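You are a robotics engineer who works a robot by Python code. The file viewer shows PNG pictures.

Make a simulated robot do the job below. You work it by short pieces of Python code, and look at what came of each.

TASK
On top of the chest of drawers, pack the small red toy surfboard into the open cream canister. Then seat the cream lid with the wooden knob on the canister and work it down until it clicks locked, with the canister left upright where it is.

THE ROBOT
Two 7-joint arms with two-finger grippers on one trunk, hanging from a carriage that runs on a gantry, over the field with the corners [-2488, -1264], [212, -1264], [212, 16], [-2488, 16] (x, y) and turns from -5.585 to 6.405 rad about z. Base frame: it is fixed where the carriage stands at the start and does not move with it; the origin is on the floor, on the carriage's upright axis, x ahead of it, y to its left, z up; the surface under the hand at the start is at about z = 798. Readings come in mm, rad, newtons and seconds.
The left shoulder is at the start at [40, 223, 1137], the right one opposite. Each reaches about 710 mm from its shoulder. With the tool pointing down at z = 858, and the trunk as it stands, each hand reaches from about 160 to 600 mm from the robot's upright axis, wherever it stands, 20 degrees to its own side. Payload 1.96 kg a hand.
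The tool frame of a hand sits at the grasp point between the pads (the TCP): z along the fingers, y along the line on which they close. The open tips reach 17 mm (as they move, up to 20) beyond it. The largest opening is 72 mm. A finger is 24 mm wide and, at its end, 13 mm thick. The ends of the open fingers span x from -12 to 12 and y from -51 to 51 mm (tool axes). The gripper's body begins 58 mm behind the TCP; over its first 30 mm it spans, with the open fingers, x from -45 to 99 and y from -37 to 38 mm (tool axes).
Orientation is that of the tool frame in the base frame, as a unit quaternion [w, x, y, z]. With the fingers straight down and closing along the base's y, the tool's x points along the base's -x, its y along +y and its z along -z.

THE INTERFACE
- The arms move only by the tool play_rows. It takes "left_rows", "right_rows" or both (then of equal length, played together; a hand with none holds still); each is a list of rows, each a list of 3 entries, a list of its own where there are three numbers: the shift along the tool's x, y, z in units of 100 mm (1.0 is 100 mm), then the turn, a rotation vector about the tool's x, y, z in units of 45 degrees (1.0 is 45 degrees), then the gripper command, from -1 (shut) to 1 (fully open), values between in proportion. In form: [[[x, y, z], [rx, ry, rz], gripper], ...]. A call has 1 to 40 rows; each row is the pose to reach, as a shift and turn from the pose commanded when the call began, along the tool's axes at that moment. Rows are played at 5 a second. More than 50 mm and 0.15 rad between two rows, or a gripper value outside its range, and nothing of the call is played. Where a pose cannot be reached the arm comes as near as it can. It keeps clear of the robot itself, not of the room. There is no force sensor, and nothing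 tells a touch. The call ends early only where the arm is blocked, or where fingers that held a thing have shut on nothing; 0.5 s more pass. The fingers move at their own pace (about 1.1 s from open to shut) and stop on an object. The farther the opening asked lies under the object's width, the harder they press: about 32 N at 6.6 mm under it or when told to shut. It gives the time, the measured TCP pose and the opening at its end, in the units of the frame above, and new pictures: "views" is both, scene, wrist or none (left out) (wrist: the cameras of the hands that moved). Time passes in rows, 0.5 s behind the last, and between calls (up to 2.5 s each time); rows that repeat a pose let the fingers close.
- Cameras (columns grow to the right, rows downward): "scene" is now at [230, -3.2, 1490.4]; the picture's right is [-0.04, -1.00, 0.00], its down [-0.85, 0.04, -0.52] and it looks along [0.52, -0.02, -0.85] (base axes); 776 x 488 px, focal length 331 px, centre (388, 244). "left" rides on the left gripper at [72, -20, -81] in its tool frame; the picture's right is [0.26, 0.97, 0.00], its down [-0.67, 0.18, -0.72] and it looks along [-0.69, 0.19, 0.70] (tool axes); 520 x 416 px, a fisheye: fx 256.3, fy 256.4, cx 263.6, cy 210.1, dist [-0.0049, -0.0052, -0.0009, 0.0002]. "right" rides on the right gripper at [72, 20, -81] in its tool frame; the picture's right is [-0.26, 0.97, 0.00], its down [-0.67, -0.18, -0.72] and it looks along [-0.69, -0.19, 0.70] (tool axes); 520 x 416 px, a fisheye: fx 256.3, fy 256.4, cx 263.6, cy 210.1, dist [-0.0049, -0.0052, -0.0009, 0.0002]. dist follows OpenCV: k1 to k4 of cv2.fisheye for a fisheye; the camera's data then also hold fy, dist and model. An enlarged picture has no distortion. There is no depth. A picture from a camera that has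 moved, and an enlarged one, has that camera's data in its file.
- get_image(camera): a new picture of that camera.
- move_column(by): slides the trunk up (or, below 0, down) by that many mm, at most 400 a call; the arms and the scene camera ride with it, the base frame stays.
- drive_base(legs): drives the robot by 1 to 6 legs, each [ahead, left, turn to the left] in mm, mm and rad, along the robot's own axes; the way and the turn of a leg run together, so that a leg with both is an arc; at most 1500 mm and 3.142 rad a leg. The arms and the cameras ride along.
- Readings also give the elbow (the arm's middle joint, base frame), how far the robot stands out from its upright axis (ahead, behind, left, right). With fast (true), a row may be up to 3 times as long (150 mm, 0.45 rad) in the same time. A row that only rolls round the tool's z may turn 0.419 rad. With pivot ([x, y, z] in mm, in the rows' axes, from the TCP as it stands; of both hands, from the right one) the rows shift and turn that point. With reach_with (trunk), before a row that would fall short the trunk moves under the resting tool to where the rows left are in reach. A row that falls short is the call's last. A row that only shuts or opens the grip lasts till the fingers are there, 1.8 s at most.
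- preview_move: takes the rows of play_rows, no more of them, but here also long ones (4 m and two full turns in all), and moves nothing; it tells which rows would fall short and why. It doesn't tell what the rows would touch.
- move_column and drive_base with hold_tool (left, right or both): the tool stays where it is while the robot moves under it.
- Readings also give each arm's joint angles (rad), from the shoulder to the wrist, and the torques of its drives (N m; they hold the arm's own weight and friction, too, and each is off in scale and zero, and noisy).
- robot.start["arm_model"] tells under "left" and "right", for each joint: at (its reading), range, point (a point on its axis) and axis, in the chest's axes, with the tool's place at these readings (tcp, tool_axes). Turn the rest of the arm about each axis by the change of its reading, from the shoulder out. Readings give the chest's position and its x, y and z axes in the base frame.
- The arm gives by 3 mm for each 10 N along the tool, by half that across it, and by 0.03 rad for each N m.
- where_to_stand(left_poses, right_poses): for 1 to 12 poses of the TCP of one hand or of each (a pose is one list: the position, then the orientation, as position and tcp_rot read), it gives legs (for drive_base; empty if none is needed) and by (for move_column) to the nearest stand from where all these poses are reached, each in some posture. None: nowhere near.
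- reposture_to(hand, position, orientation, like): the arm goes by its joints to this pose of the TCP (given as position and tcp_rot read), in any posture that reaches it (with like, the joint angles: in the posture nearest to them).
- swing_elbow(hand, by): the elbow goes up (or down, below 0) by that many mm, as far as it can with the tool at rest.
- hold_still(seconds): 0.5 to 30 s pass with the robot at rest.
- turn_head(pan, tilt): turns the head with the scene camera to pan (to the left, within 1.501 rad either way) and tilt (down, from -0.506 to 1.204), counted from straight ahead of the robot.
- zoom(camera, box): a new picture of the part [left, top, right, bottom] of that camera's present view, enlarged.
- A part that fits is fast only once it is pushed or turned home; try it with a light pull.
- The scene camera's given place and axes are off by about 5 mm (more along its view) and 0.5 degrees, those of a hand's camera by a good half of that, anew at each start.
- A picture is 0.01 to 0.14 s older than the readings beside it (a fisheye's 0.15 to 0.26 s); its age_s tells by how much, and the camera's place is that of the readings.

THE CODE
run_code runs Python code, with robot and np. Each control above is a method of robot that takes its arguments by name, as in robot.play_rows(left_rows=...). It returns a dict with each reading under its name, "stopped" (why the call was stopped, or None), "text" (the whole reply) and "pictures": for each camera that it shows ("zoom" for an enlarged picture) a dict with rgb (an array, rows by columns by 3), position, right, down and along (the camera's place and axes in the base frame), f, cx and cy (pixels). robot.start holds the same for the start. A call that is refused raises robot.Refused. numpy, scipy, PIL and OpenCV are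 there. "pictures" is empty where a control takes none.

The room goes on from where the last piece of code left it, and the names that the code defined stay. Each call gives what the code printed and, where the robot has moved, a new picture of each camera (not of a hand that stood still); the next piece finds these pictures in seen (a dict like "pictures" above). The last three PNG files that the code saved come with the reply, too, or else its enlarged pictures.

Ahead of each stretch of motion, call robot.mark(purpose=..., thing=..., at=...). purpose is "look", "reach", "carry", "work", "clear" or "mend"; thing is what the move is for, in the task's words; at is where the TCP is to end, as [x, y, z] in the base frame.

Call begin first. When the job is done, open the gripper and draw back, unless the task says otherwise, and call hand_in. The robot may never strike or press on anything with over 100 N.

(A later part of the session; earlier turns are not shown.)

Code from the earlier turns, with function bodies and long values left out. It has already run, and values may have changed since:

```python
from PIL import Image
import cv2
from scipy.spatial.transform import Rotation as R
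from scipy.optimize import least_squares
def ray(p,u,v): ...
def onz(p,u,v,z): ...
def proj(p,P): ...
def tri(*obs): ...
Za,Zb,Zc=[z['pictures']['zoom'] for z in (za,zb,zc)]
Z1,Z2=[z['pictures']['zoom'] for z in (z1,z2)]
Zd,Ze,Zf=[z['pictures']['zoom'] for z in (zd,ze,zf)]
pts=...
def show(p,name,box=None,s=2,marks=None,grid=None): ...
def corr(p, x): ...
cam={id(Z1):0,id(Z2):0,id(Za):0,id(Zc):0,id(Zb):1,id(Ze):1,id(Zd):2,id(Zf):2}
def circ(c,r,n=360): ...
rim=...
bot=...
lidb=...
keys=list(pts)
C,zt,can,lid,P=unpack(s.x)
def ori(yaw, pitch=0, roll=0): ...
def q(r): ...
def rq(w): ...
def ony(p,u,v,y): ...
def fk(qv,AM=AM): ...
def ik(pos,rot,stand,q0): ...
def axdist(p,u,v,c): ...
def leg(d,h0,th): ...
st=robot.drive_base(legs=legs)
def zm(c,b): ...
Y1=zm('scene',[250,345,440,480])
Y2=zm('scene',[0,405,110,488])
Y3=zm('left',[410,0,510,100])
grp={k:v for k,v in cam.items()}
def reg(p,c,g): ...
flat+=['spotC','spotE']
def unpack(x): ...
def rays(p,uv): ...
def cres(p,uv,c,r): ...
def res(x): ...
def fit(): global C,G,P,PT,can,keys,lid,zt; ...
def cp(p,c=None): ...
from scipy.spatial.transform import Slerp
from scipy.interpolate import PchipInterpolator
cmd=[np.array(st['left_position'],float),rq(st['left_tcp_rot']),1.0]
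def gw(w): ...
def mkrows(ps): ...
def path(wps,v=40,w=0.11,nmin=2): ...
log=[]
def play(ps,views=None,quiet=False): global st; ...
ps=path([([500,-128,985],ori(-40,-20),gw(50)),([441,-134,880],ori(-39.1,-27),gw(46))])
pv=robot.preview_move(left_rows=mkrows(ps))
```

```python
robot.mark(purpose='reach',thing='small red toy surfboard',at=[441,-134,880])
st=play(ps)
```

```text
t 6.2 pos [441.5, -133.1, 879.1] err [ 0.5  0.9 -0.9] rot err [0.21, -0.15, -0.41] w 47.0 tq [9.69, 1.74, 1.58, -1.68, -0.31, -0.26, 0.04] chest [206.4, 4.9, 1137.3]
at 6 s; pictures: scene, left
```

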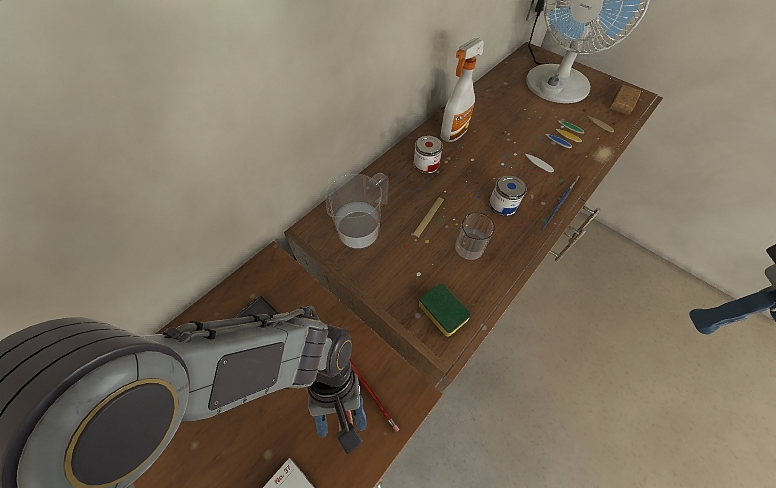

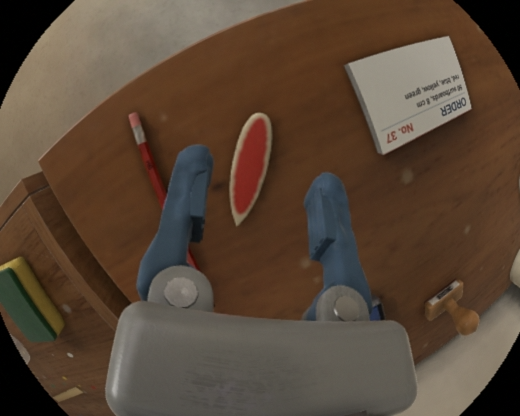

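```python
S2=seen
X1=zm('left',[150,85,350,265])
X2=zm('left',[330,25,490,200])
X3=zm('scene',[280,320,410,460])
```

```text
at 6 s; pictures: 042_zoom.png, 043_zoom.png, 044_zoom.png
```

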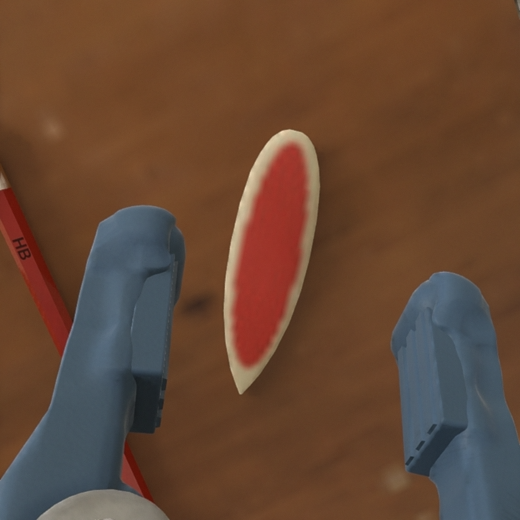

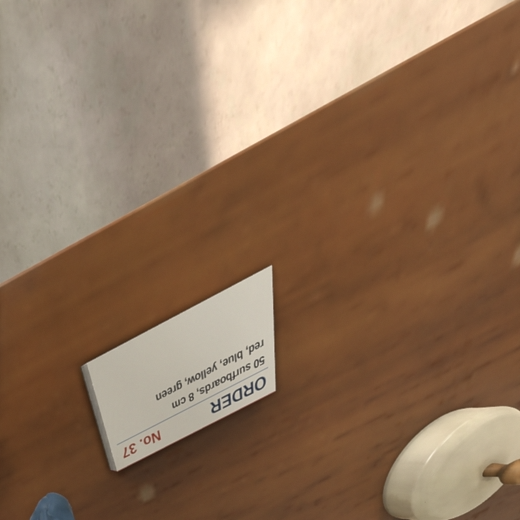

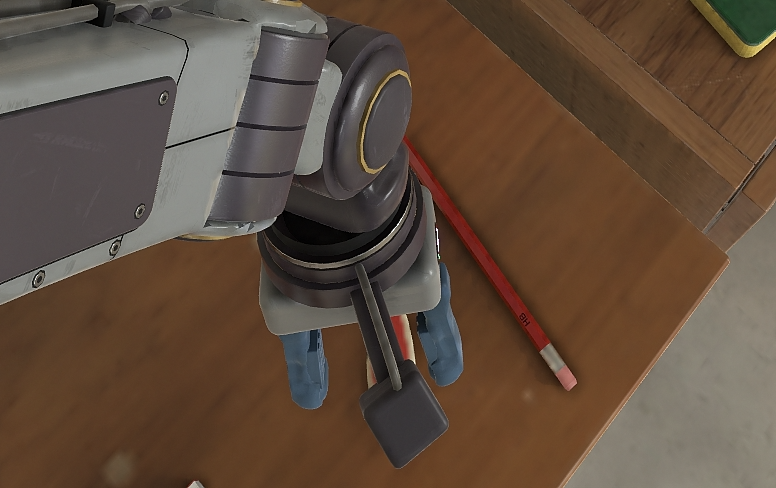

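```python
reg(X1,1,5);reg(X2,1,5)
pts['btip'].append((X1,241,394));pts['btail'].append((X1,291,130));pts['spotA'].append((X1,52,128));pts['dark'].append((X1,197,305));pts['spotC'].append((X1,396,480))
pts['spotB'].append((X2,147,492));pts['cardc'].append((X2,117,471));pts['cardd'].append((X2,87,363))
lidb[id(X2)]=(X2,[(384,497),(390,470),(410,440),(440,416)])
fit()
E=[onz(cp(X1),u,v,zt+4) for u,v in [(228,255),(307,272),(236,215),(315,228),(224,300),(293,316)]];print(E)
print([( (a+b)/2, round(np.linalg.norm(a-b),1)) for a,b in zip(E[::2],E[1::2])])
show(X1,'a.png',[190,110,350,410],3,grid=20)
```

```text
59.771117902626 320
[[ 1.7  2.8 -2.4]
 [ 1.4 -2.  -1.8]
 [-2.1  1.1  5.4]] [[-0.07, 0.14, 0.11], [-0.0, 0.23, 0.42], [0.22, 0.51, 0.08]]
800.5976630163163 [804.7 259.4 896.4  47.5] [621.1 262.2  49.9]
{'btip': array([ 476.3, -161.1,  803. ]), 'ptip': array([ 535.9, -218.2,  804.2]), 'spotA': array([ 377.9, -169.7,  800.6]), 'spotB': array([508.6,  -7.8, 800.6]), 'dark': array([ 442.6, -159.4,  800.6]), 'cardc': array([475.4, -32.1, 810.6]), 'cardd': array([399.5, -31.7, 808.9]), 'knob': array([621.3, 262.5, 841. ]), 'spotD': array([703.9, 256.1, 800.7]), 'spotC': array([ 537.3, -126. ,  800.6]), 'spotE': array([767.4, 180.7, 800.6]), 'btail': array([ 408.4, -106.9,  805. ])}
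[[-0.  -0.   0.1]
 [ 0.1 -0.   0. ]
 [-0.1  0.1  0.2]
 [ 0.1  0.1 -0.1]
 [-0.  -0.1  0.1]
 [ 0.   0.  -0.3]] [[0.04, -0.02, -0.0], [-0.03, 0.04, 0.04], [0.02, 0.04, 0.01], [-0.04, 0.03, 0.01], [0.01, -0.04, -0.03], [0.01, 0.03, 0.03]]
[2.2 3.1 1.9 2.  0.2 2.6 1.8 0.4]
[array([ 432.1, -141.9,  804.6]), array([ 448.5, -122.1,  804.6]), array([ 422.5, -133.9,  804.6]), array([ 437.2, -113.8,  804.6]), array([ 444.2, -149.9,  804.6]), array([ 459.5, -132.6,  804.6])]
[(array([ 440.3, -132. ,  804.6]), np.float64(25.7)), (array([ 429.9, -123.9,  804.6]), np.float64(24.9)), (array([ 451.8, -141.3,  804.6]), np.float64(23.1))]
at 6 s; pictures: a.png
```

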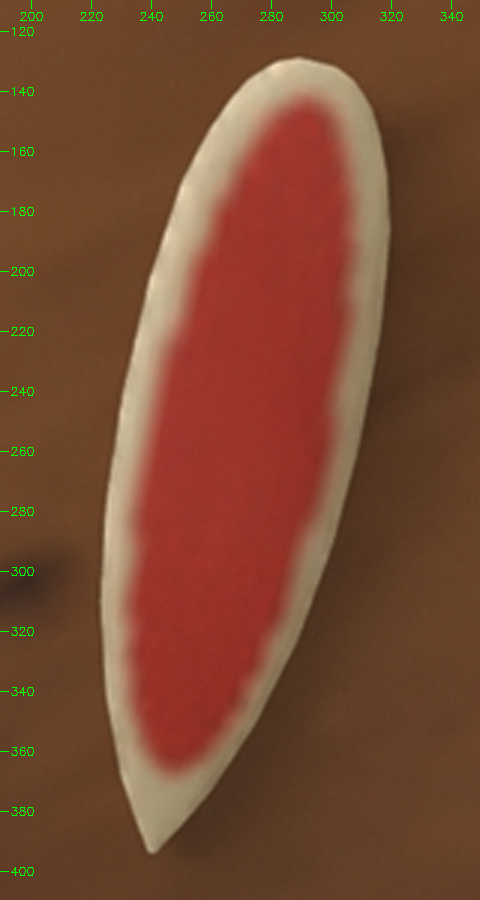

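```python
robot.mark(purpose='reach',thing='small red toy surfboard',at=[439.5,-132.4,821.3])
Rg=ori(-38.6,-27)
st=play(path([([439.5,-132.4,821.3],Rg,gw(46))],v=18))
X4=zm('left',[150,85,350,265])
```

```text
t 7.6 pos [438.7, -132.6, 820.1] err [-0.8 -0.2 -1.2] rot err [0.15, -0.07, -0.25] w 47.0 tq [10.72, 1.24, 1.54, -1.0, -0.19, -0.21, 0.06] chest [206.4, 4.9, 1137.3]
at 8 s; pictures: scene, left, 046_zoom.png
```

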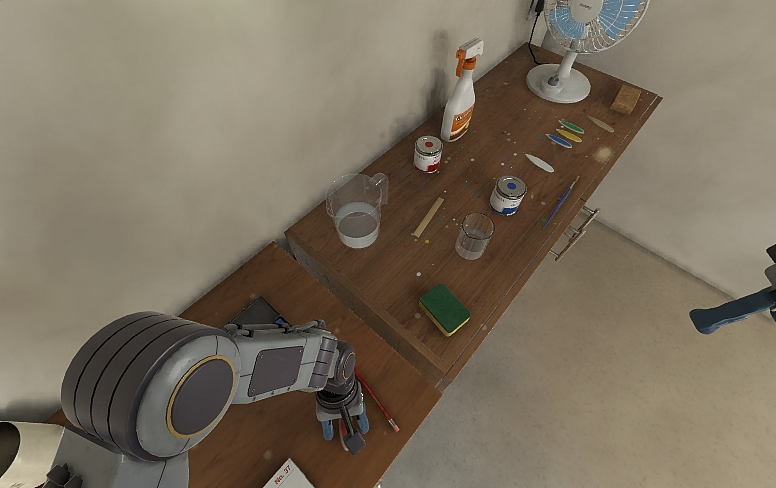

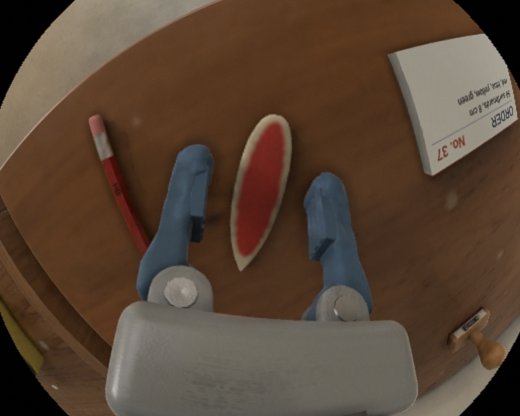

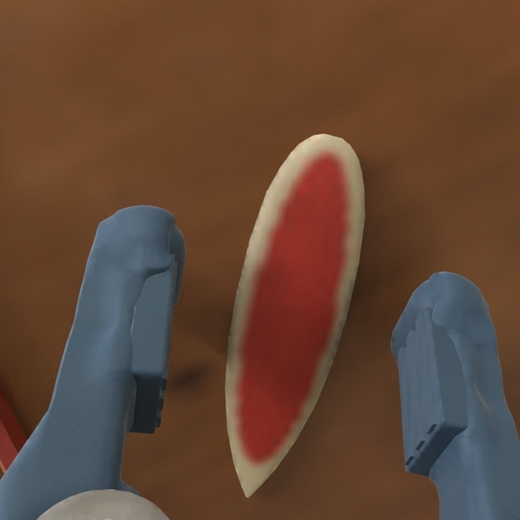

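```python
S3=seen;reg(X4,1,6);W3=S3['left'];reg(W3,1,6)
pts['btip'].append((X4,248.5,497));pts['btail'].append((X4,327,134.5));pts['dark'].append((X4,188,378))
pts['spotB'].append((W3,451,200));pts['spotA'].append((W3,134,122))
fit()
Pm=np.array(st['left_position']);Rm=rq(st['left_tcp_rot'])
tp=np.array([[x,y,z] for x in (-12,12) for y in (-23.5,23.5) for z in np.arange(-20,20,1.)])
show(X4,'a.png',None,2,marks=[(proj(cp(X4,1),Pm+Rm.apply(tp)),(255,255,0))])
```

```text
64.0402725890203 341
[[ 1.7  3.  -2.1]
 [ 1.2 -2.2 -1.9]
 [-2.1  0.9  5.7]] [[-0.05, 0.12, 0.11], [-0.03, 0.25, 0.44], [0.21, 0.51, 0.08]]
800.2084495603954 [804.9 259.7 896.   47.5] [621.2 262.5  49.9]
{'btip': array([ 476.6, -160.9,  802.5]), 'ptip': array([ 536.2, -218.1,  803.6]), 'spotA': array([ 378.1, -169.7,  800.3]), 'spotB': array([508.8,  -7.7, 800.2]), 'dark': array([ 442.8, -159.2,  800.2]), 'cardc': array([475.6, -32. , 810.2]), 'cardd': array([399.6, -31.7, 808.5]), 'knob': array([621.4, 262.6, 840.6]), 'spotD': array([704.1, 256.3, 800.3]), 'spotC': array([ 537.5, -125.9,  800.2]), 'spotE': array([767.7, 180.9, 800.2]), 'btail': array([ 408.6, -106.9,  804.5])}
[[-0.  -0.   0.1]
 [ 0.1 -0.   0.1]
 [-0.1  0.1  0.2]
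 [ 0.1  0.1 -0.1]
 [ 0.  -0.1  0.2]
 [ 0.3  0.1  0.1]
 [-0.4 -0.1 -0.5]] [[0.04, -0.01, -0.0], [-0.02, 0.07, 0.03], [0.02, 0.05, 0.01], [-0.04, 0.02, 0.01], [0.01, -0.04, -0.02], [0.0, 0.02, 0.01], [0.0, -0.01, 0.02]]
[2.1 3.  1.8 1.9 0.2 2.5 1.7 0.4]
at 8 s; pictures: a.png
```

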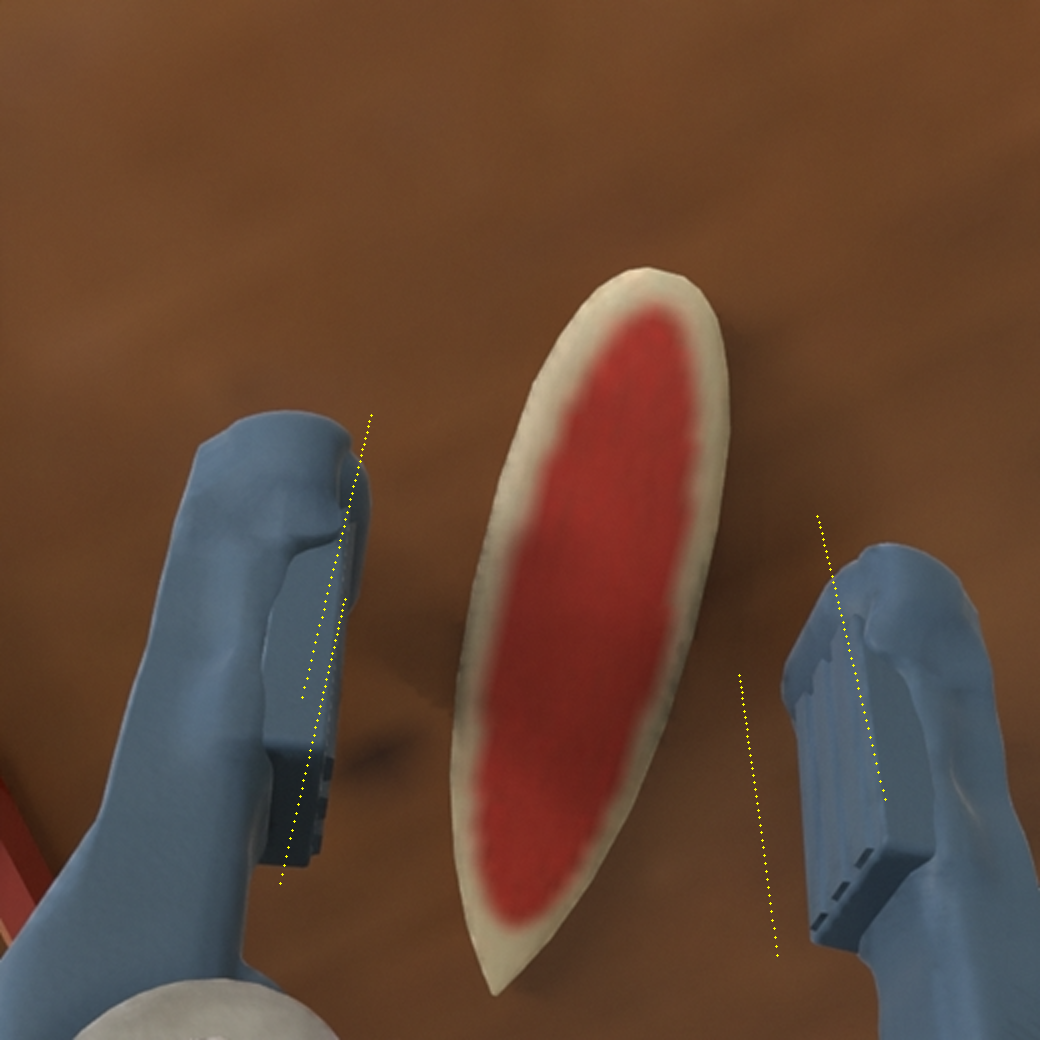

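```python
st=play([(cmd[0],cmd[1],gw(16))])
X5=zm('left',[150,85,350,265])
```

```text
t 8.5 pos [438.4, -133.8, 821.8] err [-1.1 -1.4  0.5] rot err [0.08, -0.08, 0.03] w 16.3 tq [9.5, 0.96, 1.34, -1.3, -0.15, -0.02, 0.07] chest [206.6, 4.9, 1137.4]
at 9 s; pictures: scene, left, 049_zoom.png
```

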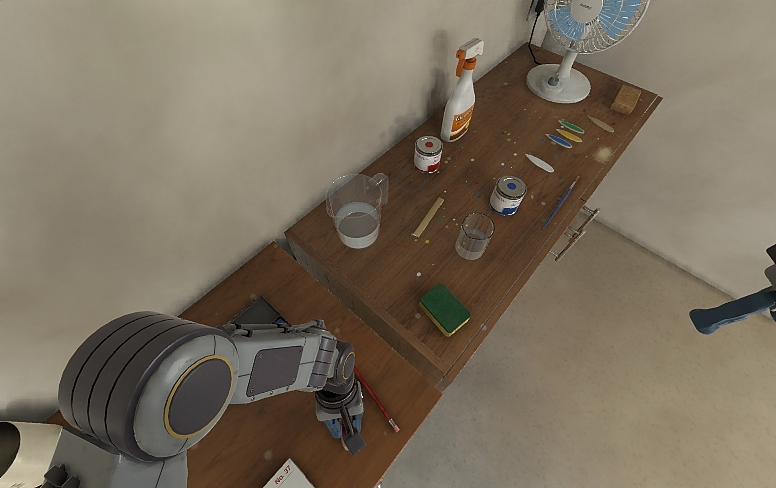

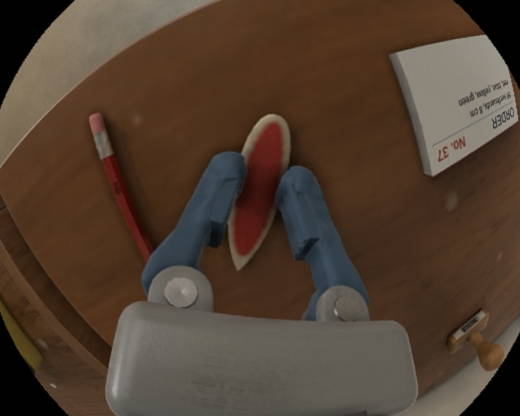

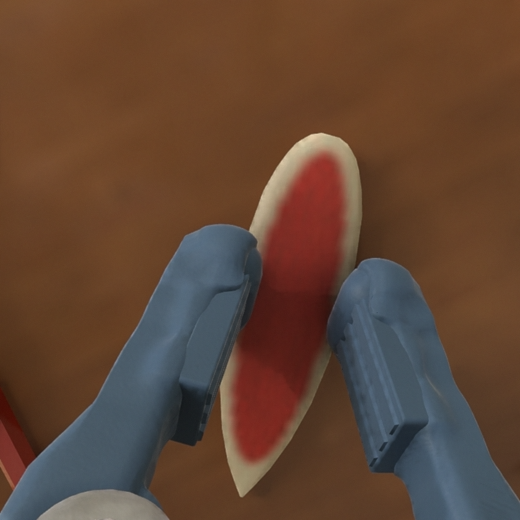

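```python
X5b=zm('left',[215,140,325,240])
robot.mark(purpose='mend',thing='small red toy surfboard',at=[438.5,-132.8,816.5])
p1=np.array([438.5,-132.8,816.5])
st=play([(cmd[0],cmd[1],gw(36)),((cmd[0]+p1)/2,cmd[1],gw(36)),(p1,cmd[1],gw(36))])
X6=zm('left',[150,85,350,265])
```

```text
t 9.9 pos [441.0, -131.5, 820.1] err [2.5 1.3 3.6] rot err [-0.02, -0.04, 0.05] w 35.7 tq [6.9, 0.54, 0.68, -1.95, 0.08, 1.07, 0.01] chest [206.2, 6.8, 1137.9]
at 10 s; pictures: scene, left, 051_zoom.png, 053_zoom.png
```

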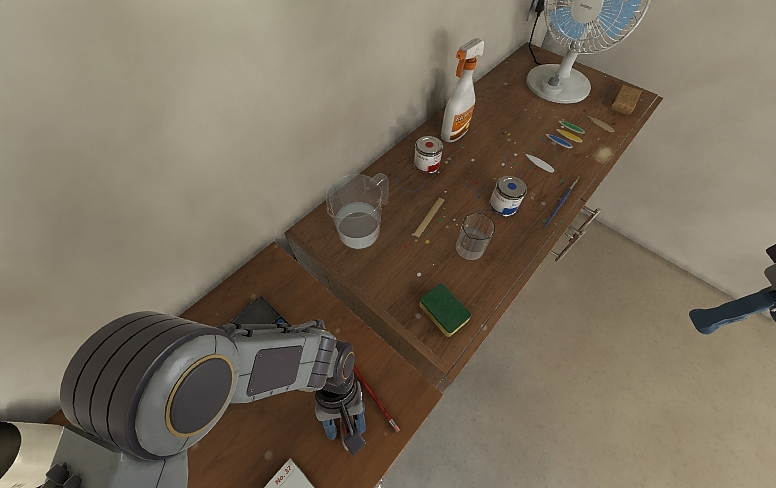

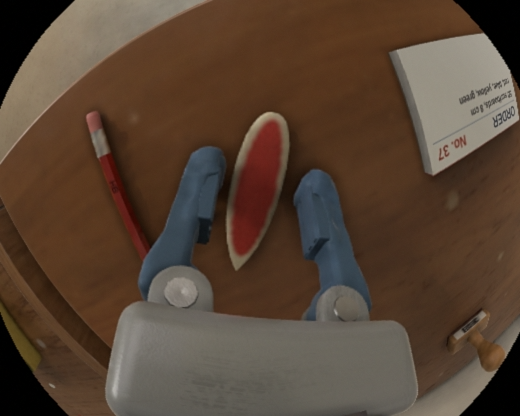

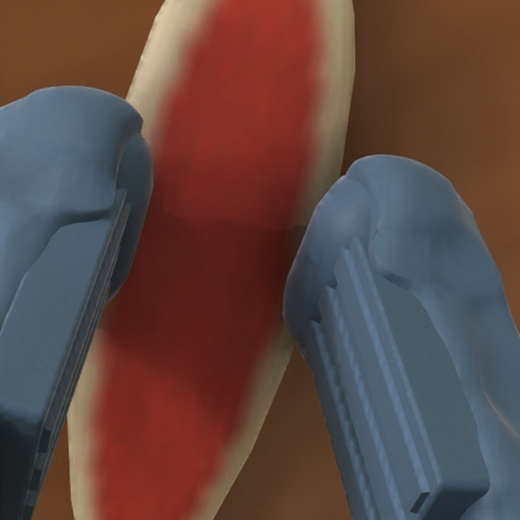

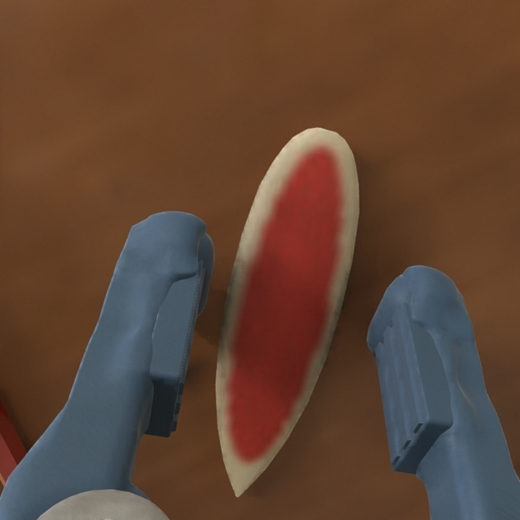

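```python
V1=zm('scene',[520,105,620,180])
V2=zm('right',[140,165,220,265])
print('red nose',tri((cp(Z2),395,188),(cp(Y1),385,209),(cp(X1),248,367),(cp(X4),256,461),(cp(Zd),153,406)))
print('red tail',tri((cp(Z2),308,328),(cp(Y1),397,371),(cp(X1),292,142),(cp(X4),328,153),(cp(Zd),280,251)))
def ortho(p,c,ax,z,hw=(55,25),s=8):
    a=np.array([np.cos(ax),np.sin(ax),0]);b=np.array([-np.sin(ax),np.cos(ax),0])
    U,V=np.meshgrid(np.arange(-hw[0],hw[0],1/s),np.arange(hw[1],-hw[1],-1/s))
    X=np.r_[c[:2],z]+U.reshape(-1,1)*a+V.reshape(-1,1)*b
    uv=proj(p,X).astype(np.float32)
    return cv2.remap(p['rgb'],uv[:,0].reshape(U.shape),uv[:,1].reshape(U.shape),cv2.INTER_CUBIC)
ims=[ortho(cp(p),np.array([442.6,-133.9]),np.radians(-38.5),zt,hw=(55,22)) for p in (Y1,Zd,Ze,X1)]
for im in ims:
    for k in (-13,0,13): im[(22+k)*8,::4]=(0,255,0)
Image.fromarray(np.vstack(ims)).save('a.png');Image.fromarray(V1['rgb']).save('b.png');Image.fromarray(V2['rgb']).save('c.png')
```

```text
red nose (array([ 467.9, -153.8,  804.7]), [np.float64(0.24472252511268347), np.float64(0.8536902341964596), np.float64(0.14338196297513922), np.float64(0.47548373560505686), np.float64(0.37216350115316826)])
red tail (array([ 411.6, -109.2,  805.9]), [np.float64(0.8057478557041966), np.float64(0.592385647923539), np.float64(0.19050411504719666), np.float64(0.4384972803457118), np.float64(0.48013299635128254)])
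at 10 s; pictures: a.png, b.png, c.png
```

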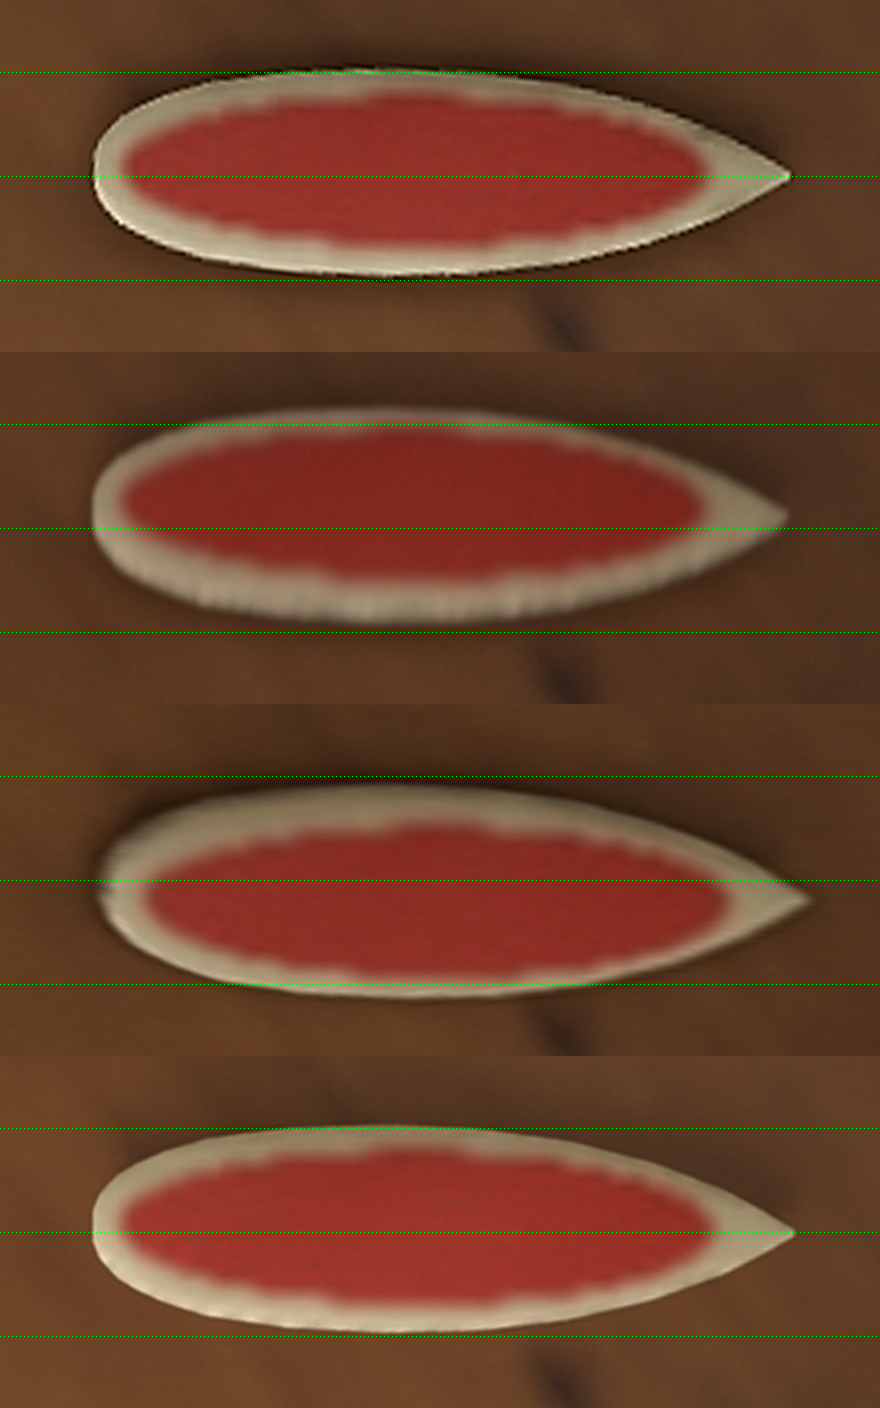

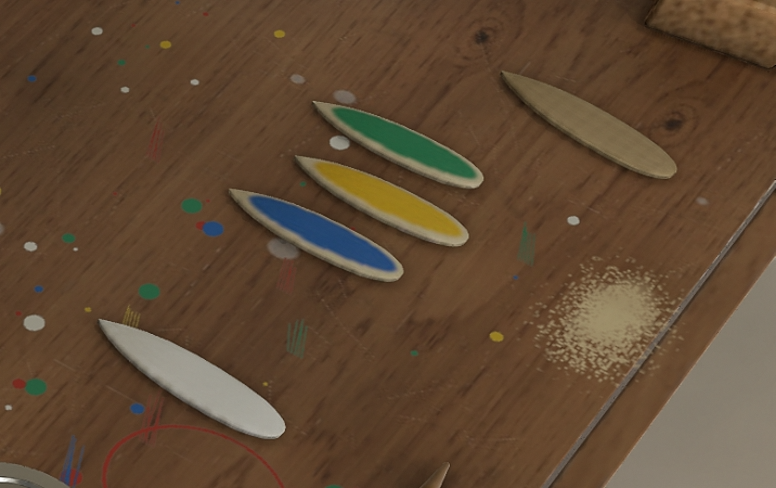

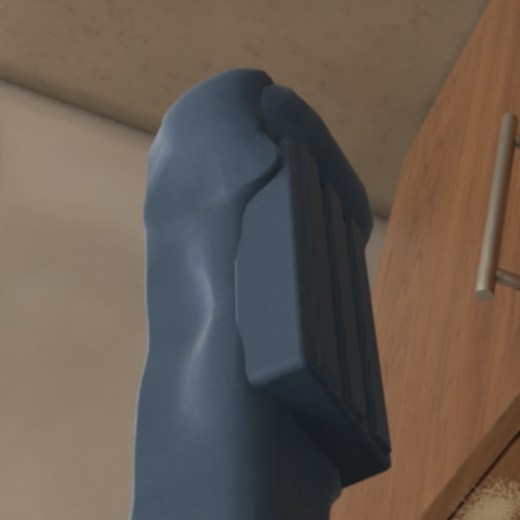

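```python
a=onz(cp(X6,1),322,128,zt+4.3);b=onz(cp(X6,1),237,497,zt+2.3);print(a,b)
ang=np.degrees(np.arctan2(*(b-a)[1::-1]));g=a+(b-a)*0.44;print(ang,g)
robot.mark(purpose='mend',thing='small red toy surfboard',at=[float(g[0]),float(g[1]),819.5])
st=play(path([([g[0],g[1],825],ori(ang,-20),gw(38)),([g[0],g[1],824],ori(ang,-5),gw(40)),([g[0],g[1],819.5],ori(ang,0),gw(40))],v=8))
X7=zm('left',[150,85,350,265])
```

```text
[ 408.7 -108.4  804.5] [ 477.3 -163.   802.5]
-38.48576813707733 [ 438.9 -132.4  803.6]
t 11.6 pos [440.1, -131.8, 820.8] err [1.2 0.6 1.3] rot err [0.04, 0.11, 0.06] w 38.5 tq [8.71, 2.08, 2.43, -0.67, 0.15, 0.1, 0.04] chest [204.9, 6.8, 1137.7]
at 12 s; pictures: scene, left, 058_zoom.png
```

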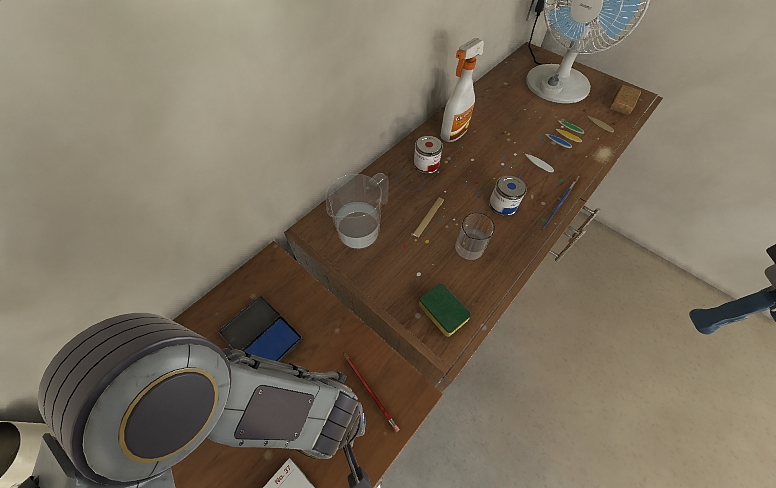

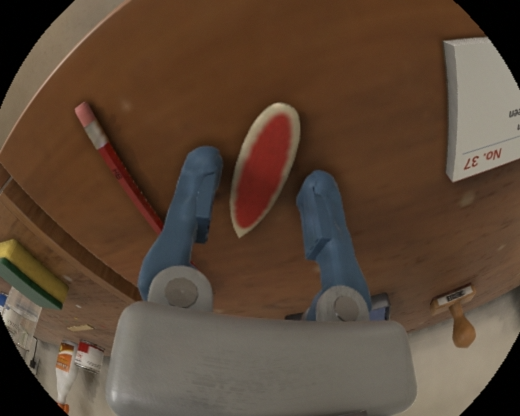

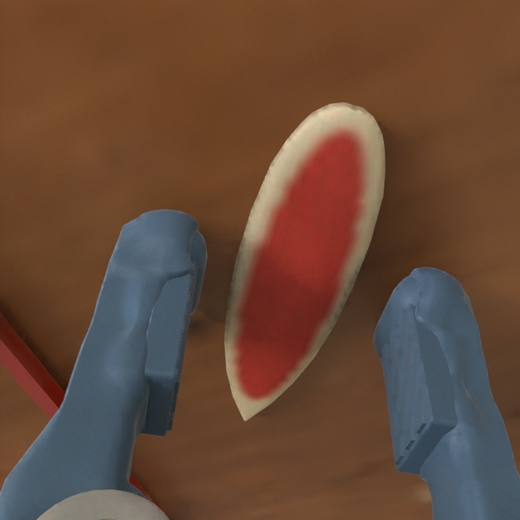

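```python
S4=seen
robot.mark(purpose='reach',thing='small red toy surfboard',at=[float(g[0]),float(g[1]),819.5])
st=play([(cmd[0],cmd[1],gw(14))]*2)
X8=zm('left',[150,85,350,265])
```

```text
t 12.7 pos [441.4, -132.7, 821.9] err [ 2.5 -0.3  2.4] rot err [0.08, 0.22, 0.2] w 13.7 tq [8.21, 1.33, 1.84, -0.59, 0.07, 0.12, 0.06] chest [205.0, 6.8, 1137.8]
at 13 s; pictures: scene, left, 061_zoom.png
```

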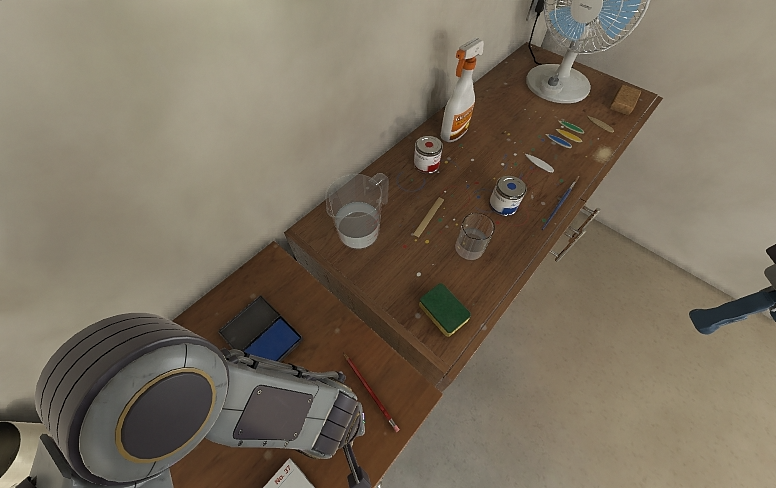

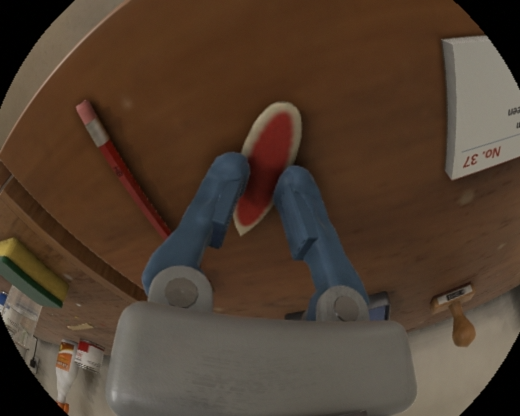

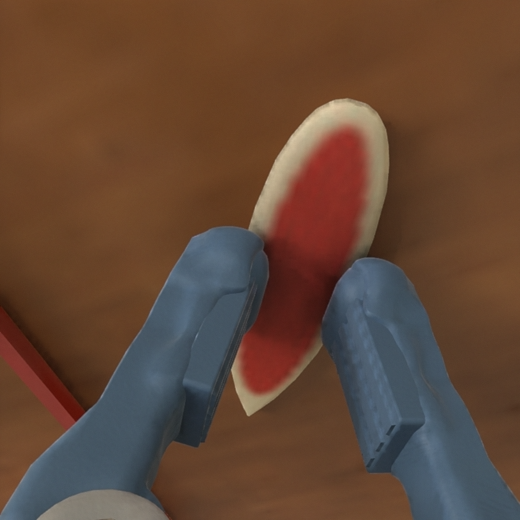

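```python
p1=np.array([g[0],g[1],815.5])
robot.mark(purpose='mend',thing='small red toy surfboard',at=[float(a) for a in p1])
st=play([(cmd[0],cmd[1],gw(35)),((cmd[0]+p1)/2,cmd[1],gw(35)),(p1,cmd[1],gw(35))])
X9=zm('left',[150,85,350,265])
for c,s_ in log: print(c[0],s_['left_position'],s_['left_joint angles'],s_['left_joint torques'],fk(s_['left_joint angles'])[0])
```

```text
t 14.3 pos [439.9, -130.7, 820.9] err [1.  1.7 5.4] rot err [0.04, 0.11, 0.06] w 34.6 tq [6.32, 0.66, 0.79, -0.82, 0.21, 0.4, 0.05] chest [205.1, 6.9, 1138.0]
[ 441. -134.  880.] [441.5, -133.1, 879.1] [2.244, -0.159, 0.407, 1.916, -0.009, -0.752, 0.534] [9.69, 1.74, 1.58, -1.68, -0.31, -0.26, 0.04] [ 265.9   68.8 -257.5]
[ 439.5 -132.4  821.3] [438.7, -132.6, 820.1] [2.044, -0.211, 0.351, 1.819, 0.0, -0.646, 0.506] [10.72, 1.24, 1.54, -1.0, -0.19, -0.21, 0.06] [ 262.8   67.6 -316.3]
[ 439.5 -132.4  821.3] [438.4, -133.8, 821.8] [2.047, -0.206, 0.353, 1.822, 0.0, -0.644, 0.51] [9.5, 0.96, 1.34, -1.3, -0.15, -0.02, 0.07] [ 263.2   67.4 -315.3]
[ 438.5 -132.8  816.5] [441.0, -131.5, 820.1] [2.04, -0.206, 0.349, 1.819, -0.002, -0.644, 0.506] [6.9, 0.54, 0.68, -1.95, 0.08, 1.07, 0.01] [ 262.6   68.2 -317.1]
[ 438.9 -132.4  819.5] [440.1, -131.8, 820.8] [2.115, -0.194, 0.595, 2.122, 0.407, -0.035, 0.592] [8.71, 2.08, 2.43, -0.67, 0.15, 0.1, 0.04] [ 263.    68.5 -317.4]
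[ 438.9 -132.4  819.5] [441.4, -132.7, 821.9] [2.119, -0.19, 0.597, 2.126, 0.408, -0.037, 0.592] [8.21, 1.33, 1.84, -0.59, 0.07, 0.12, 0.06] [ 262.8   69.  -316.2]
[ 438.9 -132.4  815.5] [439.9, -130.7, 820.9] [2.114, -0.192, 0.593, 2.122, 0.407, -0.033, 0.59] [6.32, 0.66, 0.79, -0.82, 0.21, 0.4, 0.05] [ 263.6   69.2 -317.7]
at 14 s; pictures: scene, left, 064_zoom.png
```

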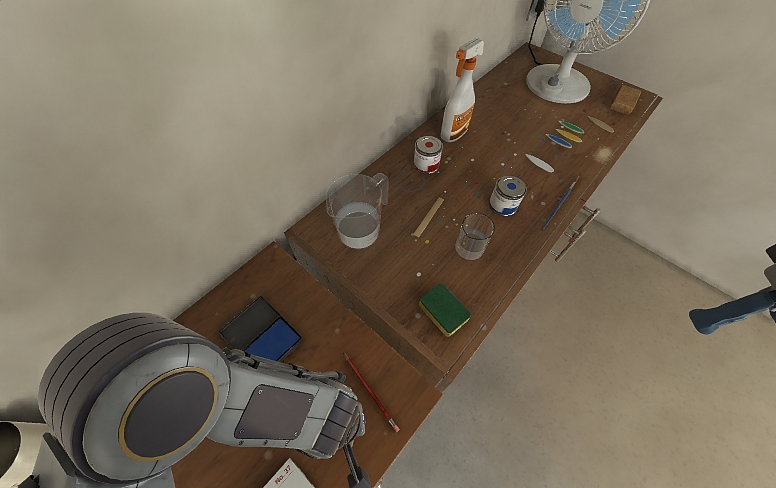

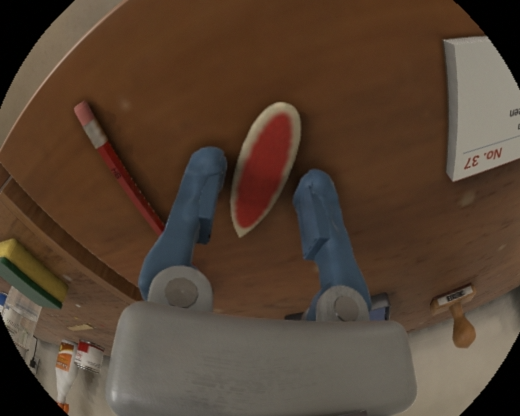

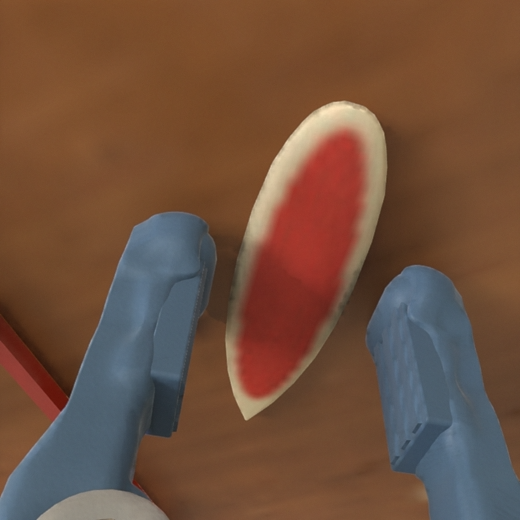

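```python
st=play([(cmd[0],cmd[1],gw(w)) for w in (29,25,21.5,18)])
print(fk(st['left_joint angles'])[0])
X10=zm('left',[150,85,350,265])
```

```text
STOPPED t: 16.4
left_position: [438.1, -131.6, 819.7]
left_tcp_rot: [0.0, 0.328, 0.945, 0.002]
left_gripper_width: 20.7
left_joint angles: [2.117, -0.195, 0.597, 2.126, 0.41, -0.031, 0.595]
left_joint torques: [8.58, 1.25, 2.68, -0.2, -0.16, 0.06, 0.1]
left_elbow: [507.3, -73.5, 1250.9]
right_position: [164.1, -485.4, 1168.8]
right_tcp_rot: [0.0, 0.385, 0.923, 0.0]
right_gripper_width: 72.0
right_joint angles: [2.831, -0.124, -0.955, 1.691, -1.028, -1.19, 0.072]
right_joint torques: [7.1, -2.05, -1.86, -5.74, 0.0, -0.14, -0.05]
right_elbow: [151.2, -238.1, 1379.8]
left joints allow a turn about the tool's z of: [3.665, -2.618]
trunk travel left (down, up): [-461.0, 379.0]
robot x, y, heading: [204.7, 4.1, -0.794]
stands out: [365.0, 94.0, 283.0, 426.0]
chest position: [205.0, 6.8, 1137.4]
chest axes: [[0.7032, -0.711, 0.0001], [0.711, 0.7032, 0.0001], [-0.0002, 0.0, 1.0]]
head pan, tilt: [-0.045, 1.021]
stopped in row 3 (left hand): the held thing left the tool; the commanded pose is now the measured one
t 16.4 pos [438.1, -131.6, 819.7] err [-0.8  0.8  4.2] rot err [0.22, -0.08, 0.2] w 20.7 tq [8.58, 1.25, 2.68, -0.2, -0.16, 0.06, 0.1] chest [205.0, 6.8, 1137.4]
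[ 262.7   68.8 -317. ]
at 16 s; pictures: scene, left, 067_zoom.png
```

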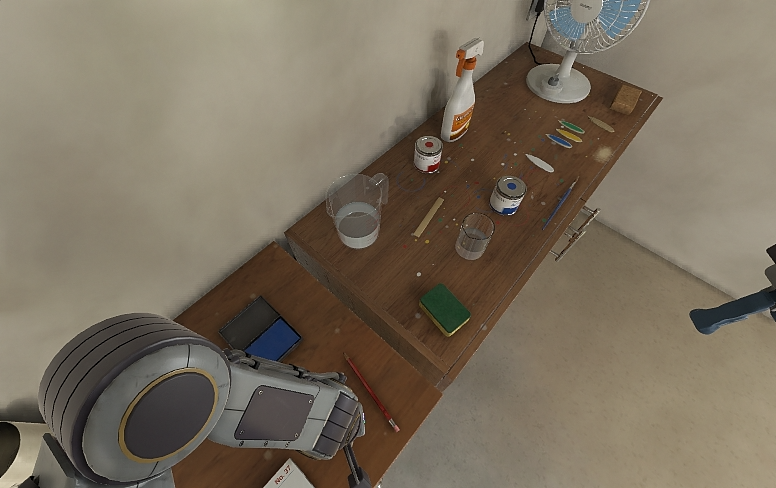

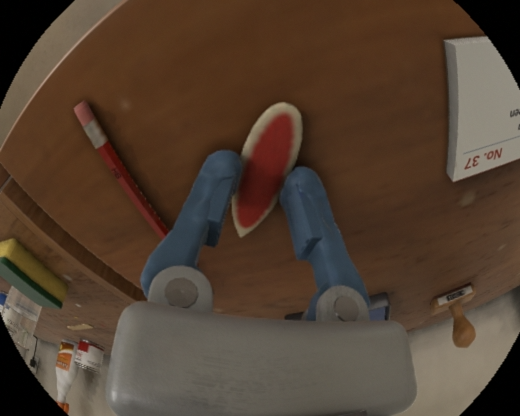

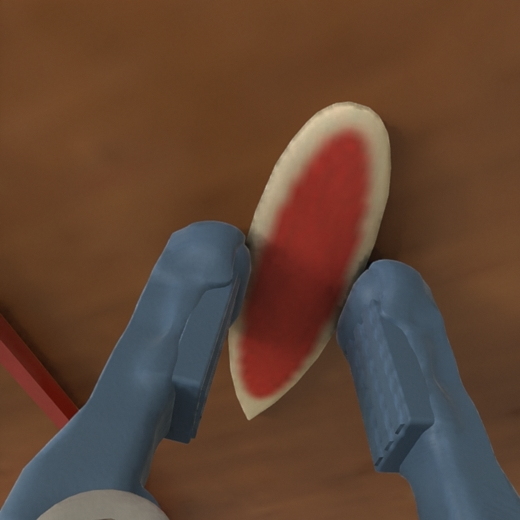

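```python
cmd[:]=[np.array(st['left_position'],float),rq(st['left_tcp_rot']),gw(21.5)]
S5=seen
reg(X7,1,7);W4=S4['left'];reg(W4,1,7)
pts['spotB'].append((W4,467,198.5));pts['spotA'].append((W4,126.5,105));pts['cardc'].append((W4,454,181));pts['cardd'].append((W4,448.5,40))
fit()
X11=zm('left',[0,0,160,170])
e1=[onz(cp(Y1),u,v,zt) for u,v in [(738,178),(660,285),(590,380),(515,482)]];print(e1)
o=ortho(cp(S5['left'],1),np.array([400,-120]),0,zt,hw=(90,100),s=5);Image.fromarray(o).save('a.png')
Image.fromarray(X11['rgb']).save('b.png')
stand=np.array([205,6,1137.4,-.791]);q0=np.array(st['left_joint angles'])
for y in (-120,-80):
  for pt in (0,20,35,45,55):
    qq,e,el=ik([320,y,806],ori(0,pt),stand,q0);print(y,pt,qq.round(2).tolist(),round(e,1),el,robot.where_to_stand(left_poses=[[320,y,806]+q(ori(0,pt))])['text'].replace('\n',' '))
```

```text
70.33464050974041 359
[[ 1.5  3.2 -1.6]
 [ 1.2 -2.1 -1.2]
 [-2.   0.7  5.9]] [[-0.05, 0.13, 0.12], [0.01, 0.23, 0.45], [0.2, 0.5, 0.07]]
799.6381973624763 [805.2 259.8 895.4  47.5] [621.5 262.6  49.9]
{'btip': array([ 476.7, -160.8,  802. ]), 'ptip': array([ 536.3, -218. ,  803. ]), 'spotA': array([ 378.3, -169.5,  799.7]), 'spotB': array([509.1,  -7.7, 799.6]), 'dark': array([ 442.9, -159.1,  799.6]), 'cardc': array([475.7, -31.8, 809.8]), 'cardd': array([399.7, -31.7, 807.4]), 'knob': array([621.6, 262.8, 840. ]), 'spotD': array([704.3, 256.4, 799.7]), 'spotC': array([ 537.7, -125.9,  799.6]), 'spotE': array([767.9, 181. , 799.6]), 'btail': array([ 408.8, -106.8,  803.9])}
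[[-0.  -0.   0.1]
 [ 0.2 -0.   0.1]
 [-0.1  0.   0.2]
 [ 0.   0.1 -0.1]
 [ 0.1 -0.1  0.1]
 [ 0.3  0.1  0.1]
 [-0.3 -0.2 -0.5]
 [-0.2  0.1  0.1]] [[0.04, -0.01, -0.0], [-0.04, 0.08, 0.04], [0.02, 0.04, 0.01], [-0.05, 0.02, 0.01], [0.01, -0.03, -0.02], [0.0, 0.04, 0.0], [0.01, -0.01, 0.03], [0.02, -0.06, -0.0]]
[1.4 2.2 1.8 1.4 0.2 1.9 1.6 0.4]
[array([ 340.5, -289.9,  799.6]), array([ 339.8, -223.5,  799.6]), array([ 339.4, -168.7,  799.6]), array([ 339.1, -114.1,  799.6])]
-120 0 [1.9, -0.4, 0.94, 2.1, 0.77, 0.08, 1.59] 0.0 [ 461.8 -111.2 1196.8] legs: [] by: 0.0
-120 20 [1.52, -0.4, 1.15, 1.96, 1.47, 0.19, 1.6] 23.7 [ 463.6 -116.8 1114.9] legs: [[-36.9, -27.6, 0.0]] by: 0.0
-120 35 [1.57, -0.4, 1.11, 1.97, 1.47, 0.17, 1.61] 68.3 [ 464.6 -117.2 1124.2] legs: [] by: 100.0
-120 45 [1.6, -0.4, 1.08, 1.98, 1.47, 0.16, 1.62] 98.2 [ 465.1 -117.2 1130.4] legs: [[-74.4, -65.5, 0.0]] by: 100.0
-120 55 [1.63, -0.4, 1.05, 1.98, 1.47, 0.14, 1.62] 128.1 [ 465.6 -117.2 1136.4] legs: [[-111.9, -103.4, 0.0]] by: 100.0
-80 0 [1.88, -0.4, 0.94, 2.25, 0.79, 0.19, 1.7] 0.0 [ 462.5 -111.9 1192.9] legs: [] by: 0.0
-80 20 [1.52, -0.4, 1.12, 2.12, 1.47, 0.2, 1.76] 25.3 [ 463.8 -116.6 1113. ] legs: [] by: 100.0
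-80 35 [1.56, -0.4, 1.09, 2.1, 1.47, 0.16, 1.75] 69.3 [ 464.8 -117.  1122.4] legs: [[-36.9, -27.6, 0.0]] by: 100.0
-80 45 [1.59, -0.4, 1.06, 2.1, 1.47, 0.13, 1.75] 98.9 [ 465.3 -117.1 1128.7] legs: [[-74.4, -65.5, 0.0]] by: 100.0
-80 55 [1.62, -0.4, 1.04, 2.1, 1.47, 0.1, 1.75] 128.6 [ 465.8 -117.2 1135.1] legs: [[-149.4, -141.4, 0.0]] by: 100.0
at 16 s; pictures: scene, a.png, b.png
```

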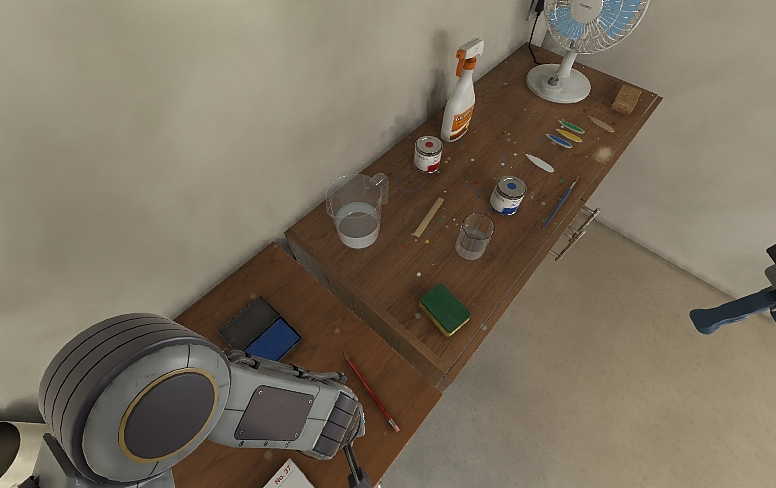

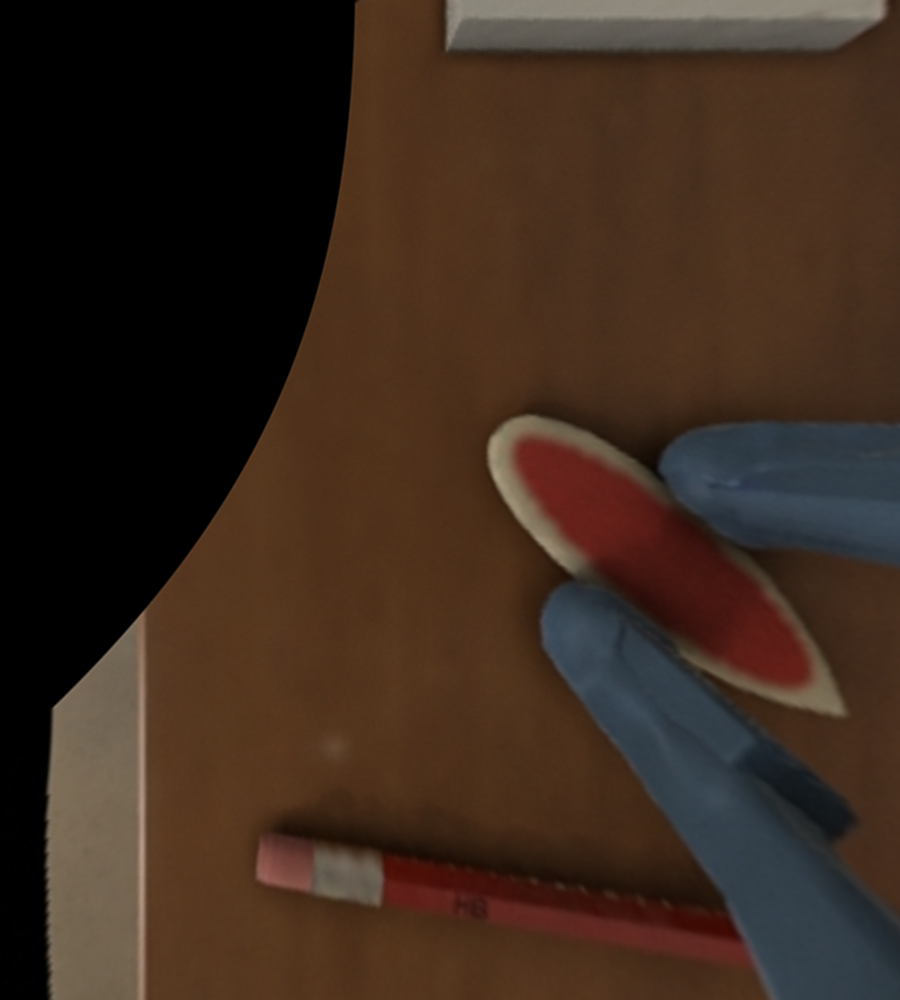

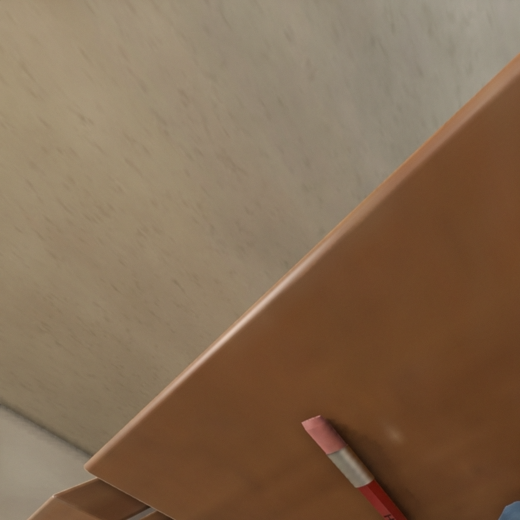

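```python
import os
fs=sorted(os.listdir('.'));print([f for f in fs if 'left' in f])
```

```text
[]
at 16 s; pictures: none, as the robot has not moved
```

```python
from scipy.ndimage import map_coordinates,gaussian_filter,binary_dilation
def fmask(p):
    im=p['rgb'].astype(float);m=(im[...,2]>im[...,0]-8);m[480:]=True
    return binary_dilation(m,iterations=14)
def align(A,B,which):
    ga=np.log(gaussian_filter(A['rgb'][...,1].astype(float),2)+5);gb=np.log(gaussian_filter(B['rgb'][...,1].astype(float),2)+5)
    bm=np.zeros((520,520),np.uint8);cv2.fillPoly(bm,[np.array([(344,85),(400,120),(395,240),(330,370),(240,440),(210,340),(250,150)])],1)
    if which=='table': ga=ga-gaussian_filter(ga,6);gb=gb-gaussian_filter(gb,6)
    m=~fmask(A)&~fmask(B)&((bm>0) if which=='board' else ~binary_dilation(bm>0,iterations=25))
    m[:15]=m[-15:]=False;m[:,:15]=m[:,-15:]=False
    v,u=np.nonzero(m);v=v[::3];u=u[::3]
    a=cp(A,1);o,d=rays(a,np.c_[u,v]);z=zt+(3 if which=='board' else 0);X=o+d*((z-o[2])/d[:,2])[:,None]
    def f(x):
        Y=R.from_euler('z',x[3]/100).apply(X-g)+g-x[:3]
        uv=proj(a,Y);r=map_coordinates(gb,[uv[:,1],uv[:,0]],order=1,mode='nearest')-ga[v,u];return r-r.mean()
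    return least_squares(f,np.zeros(4)+.01,diff_step=None,loss='soft_l1',f_scale=.03).x.round(2).tolist()
for n,B in (('13.7',X8),('34.6',X9),('20.7',X10)): print(n,align(X7,B,'board'),align(X7,B,'table'))
```

```text
13.7 [-0.11, -0.85, 1.32, 0.0] [0.39, -0.15, 1.37, 0.16]
34.6 [0.16, -0.38, -0.06, 0.07] [0.59, 0.03, -0.1, 0.02]
20.7 [-0.2, -1.02, 0.0, 0.09] [0.48, 0.01, 0.03, -0.09]
at 16 s; pictures: none, as the robot has not moved
```

```python
gd=gw(12.6)
for y,pt in ((-110,0),(-110,10),(-110,18),(-90,10)):
    ps=[(np.array([438,-131.6,818.5]),ori(-38.3),gd),(np.array([400,-118,818.5]),ori(-20),gd),(np.array([346,y,818.5]),ori(0),gd),(np.array([330,y,828]),ori(0,pt),gw(40)),(np.array([321,y,808]),ori(0,pt),gw(40))]
    print(y,pt,robot.preview_move(left_rows=mkrows(ps))['text'])
```

```text
-110 0 every row is in reach
-110 10 every row is in reach
-110 18 left hand would fall short: row 4, 5 (row 4: joint 2, 5 at its end (1 is at the shoulder); short by 3.0 mm and 0.052 rad; the last pose is in reach with the trunk moved by 50.0 mm; with reach_with the robot looks for a place from which the rows are in reach)
-90 10 left hand would fall short: row 5 (row 5: the arm would meet the robot's body; short by 22.0 mm and 0.0 rad; the last pose is in reach with the trunk moved by 50.0 mm; with reach_with the robot looks for a place from which the rows are in reach)
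at 16 s; pictures: scene
```

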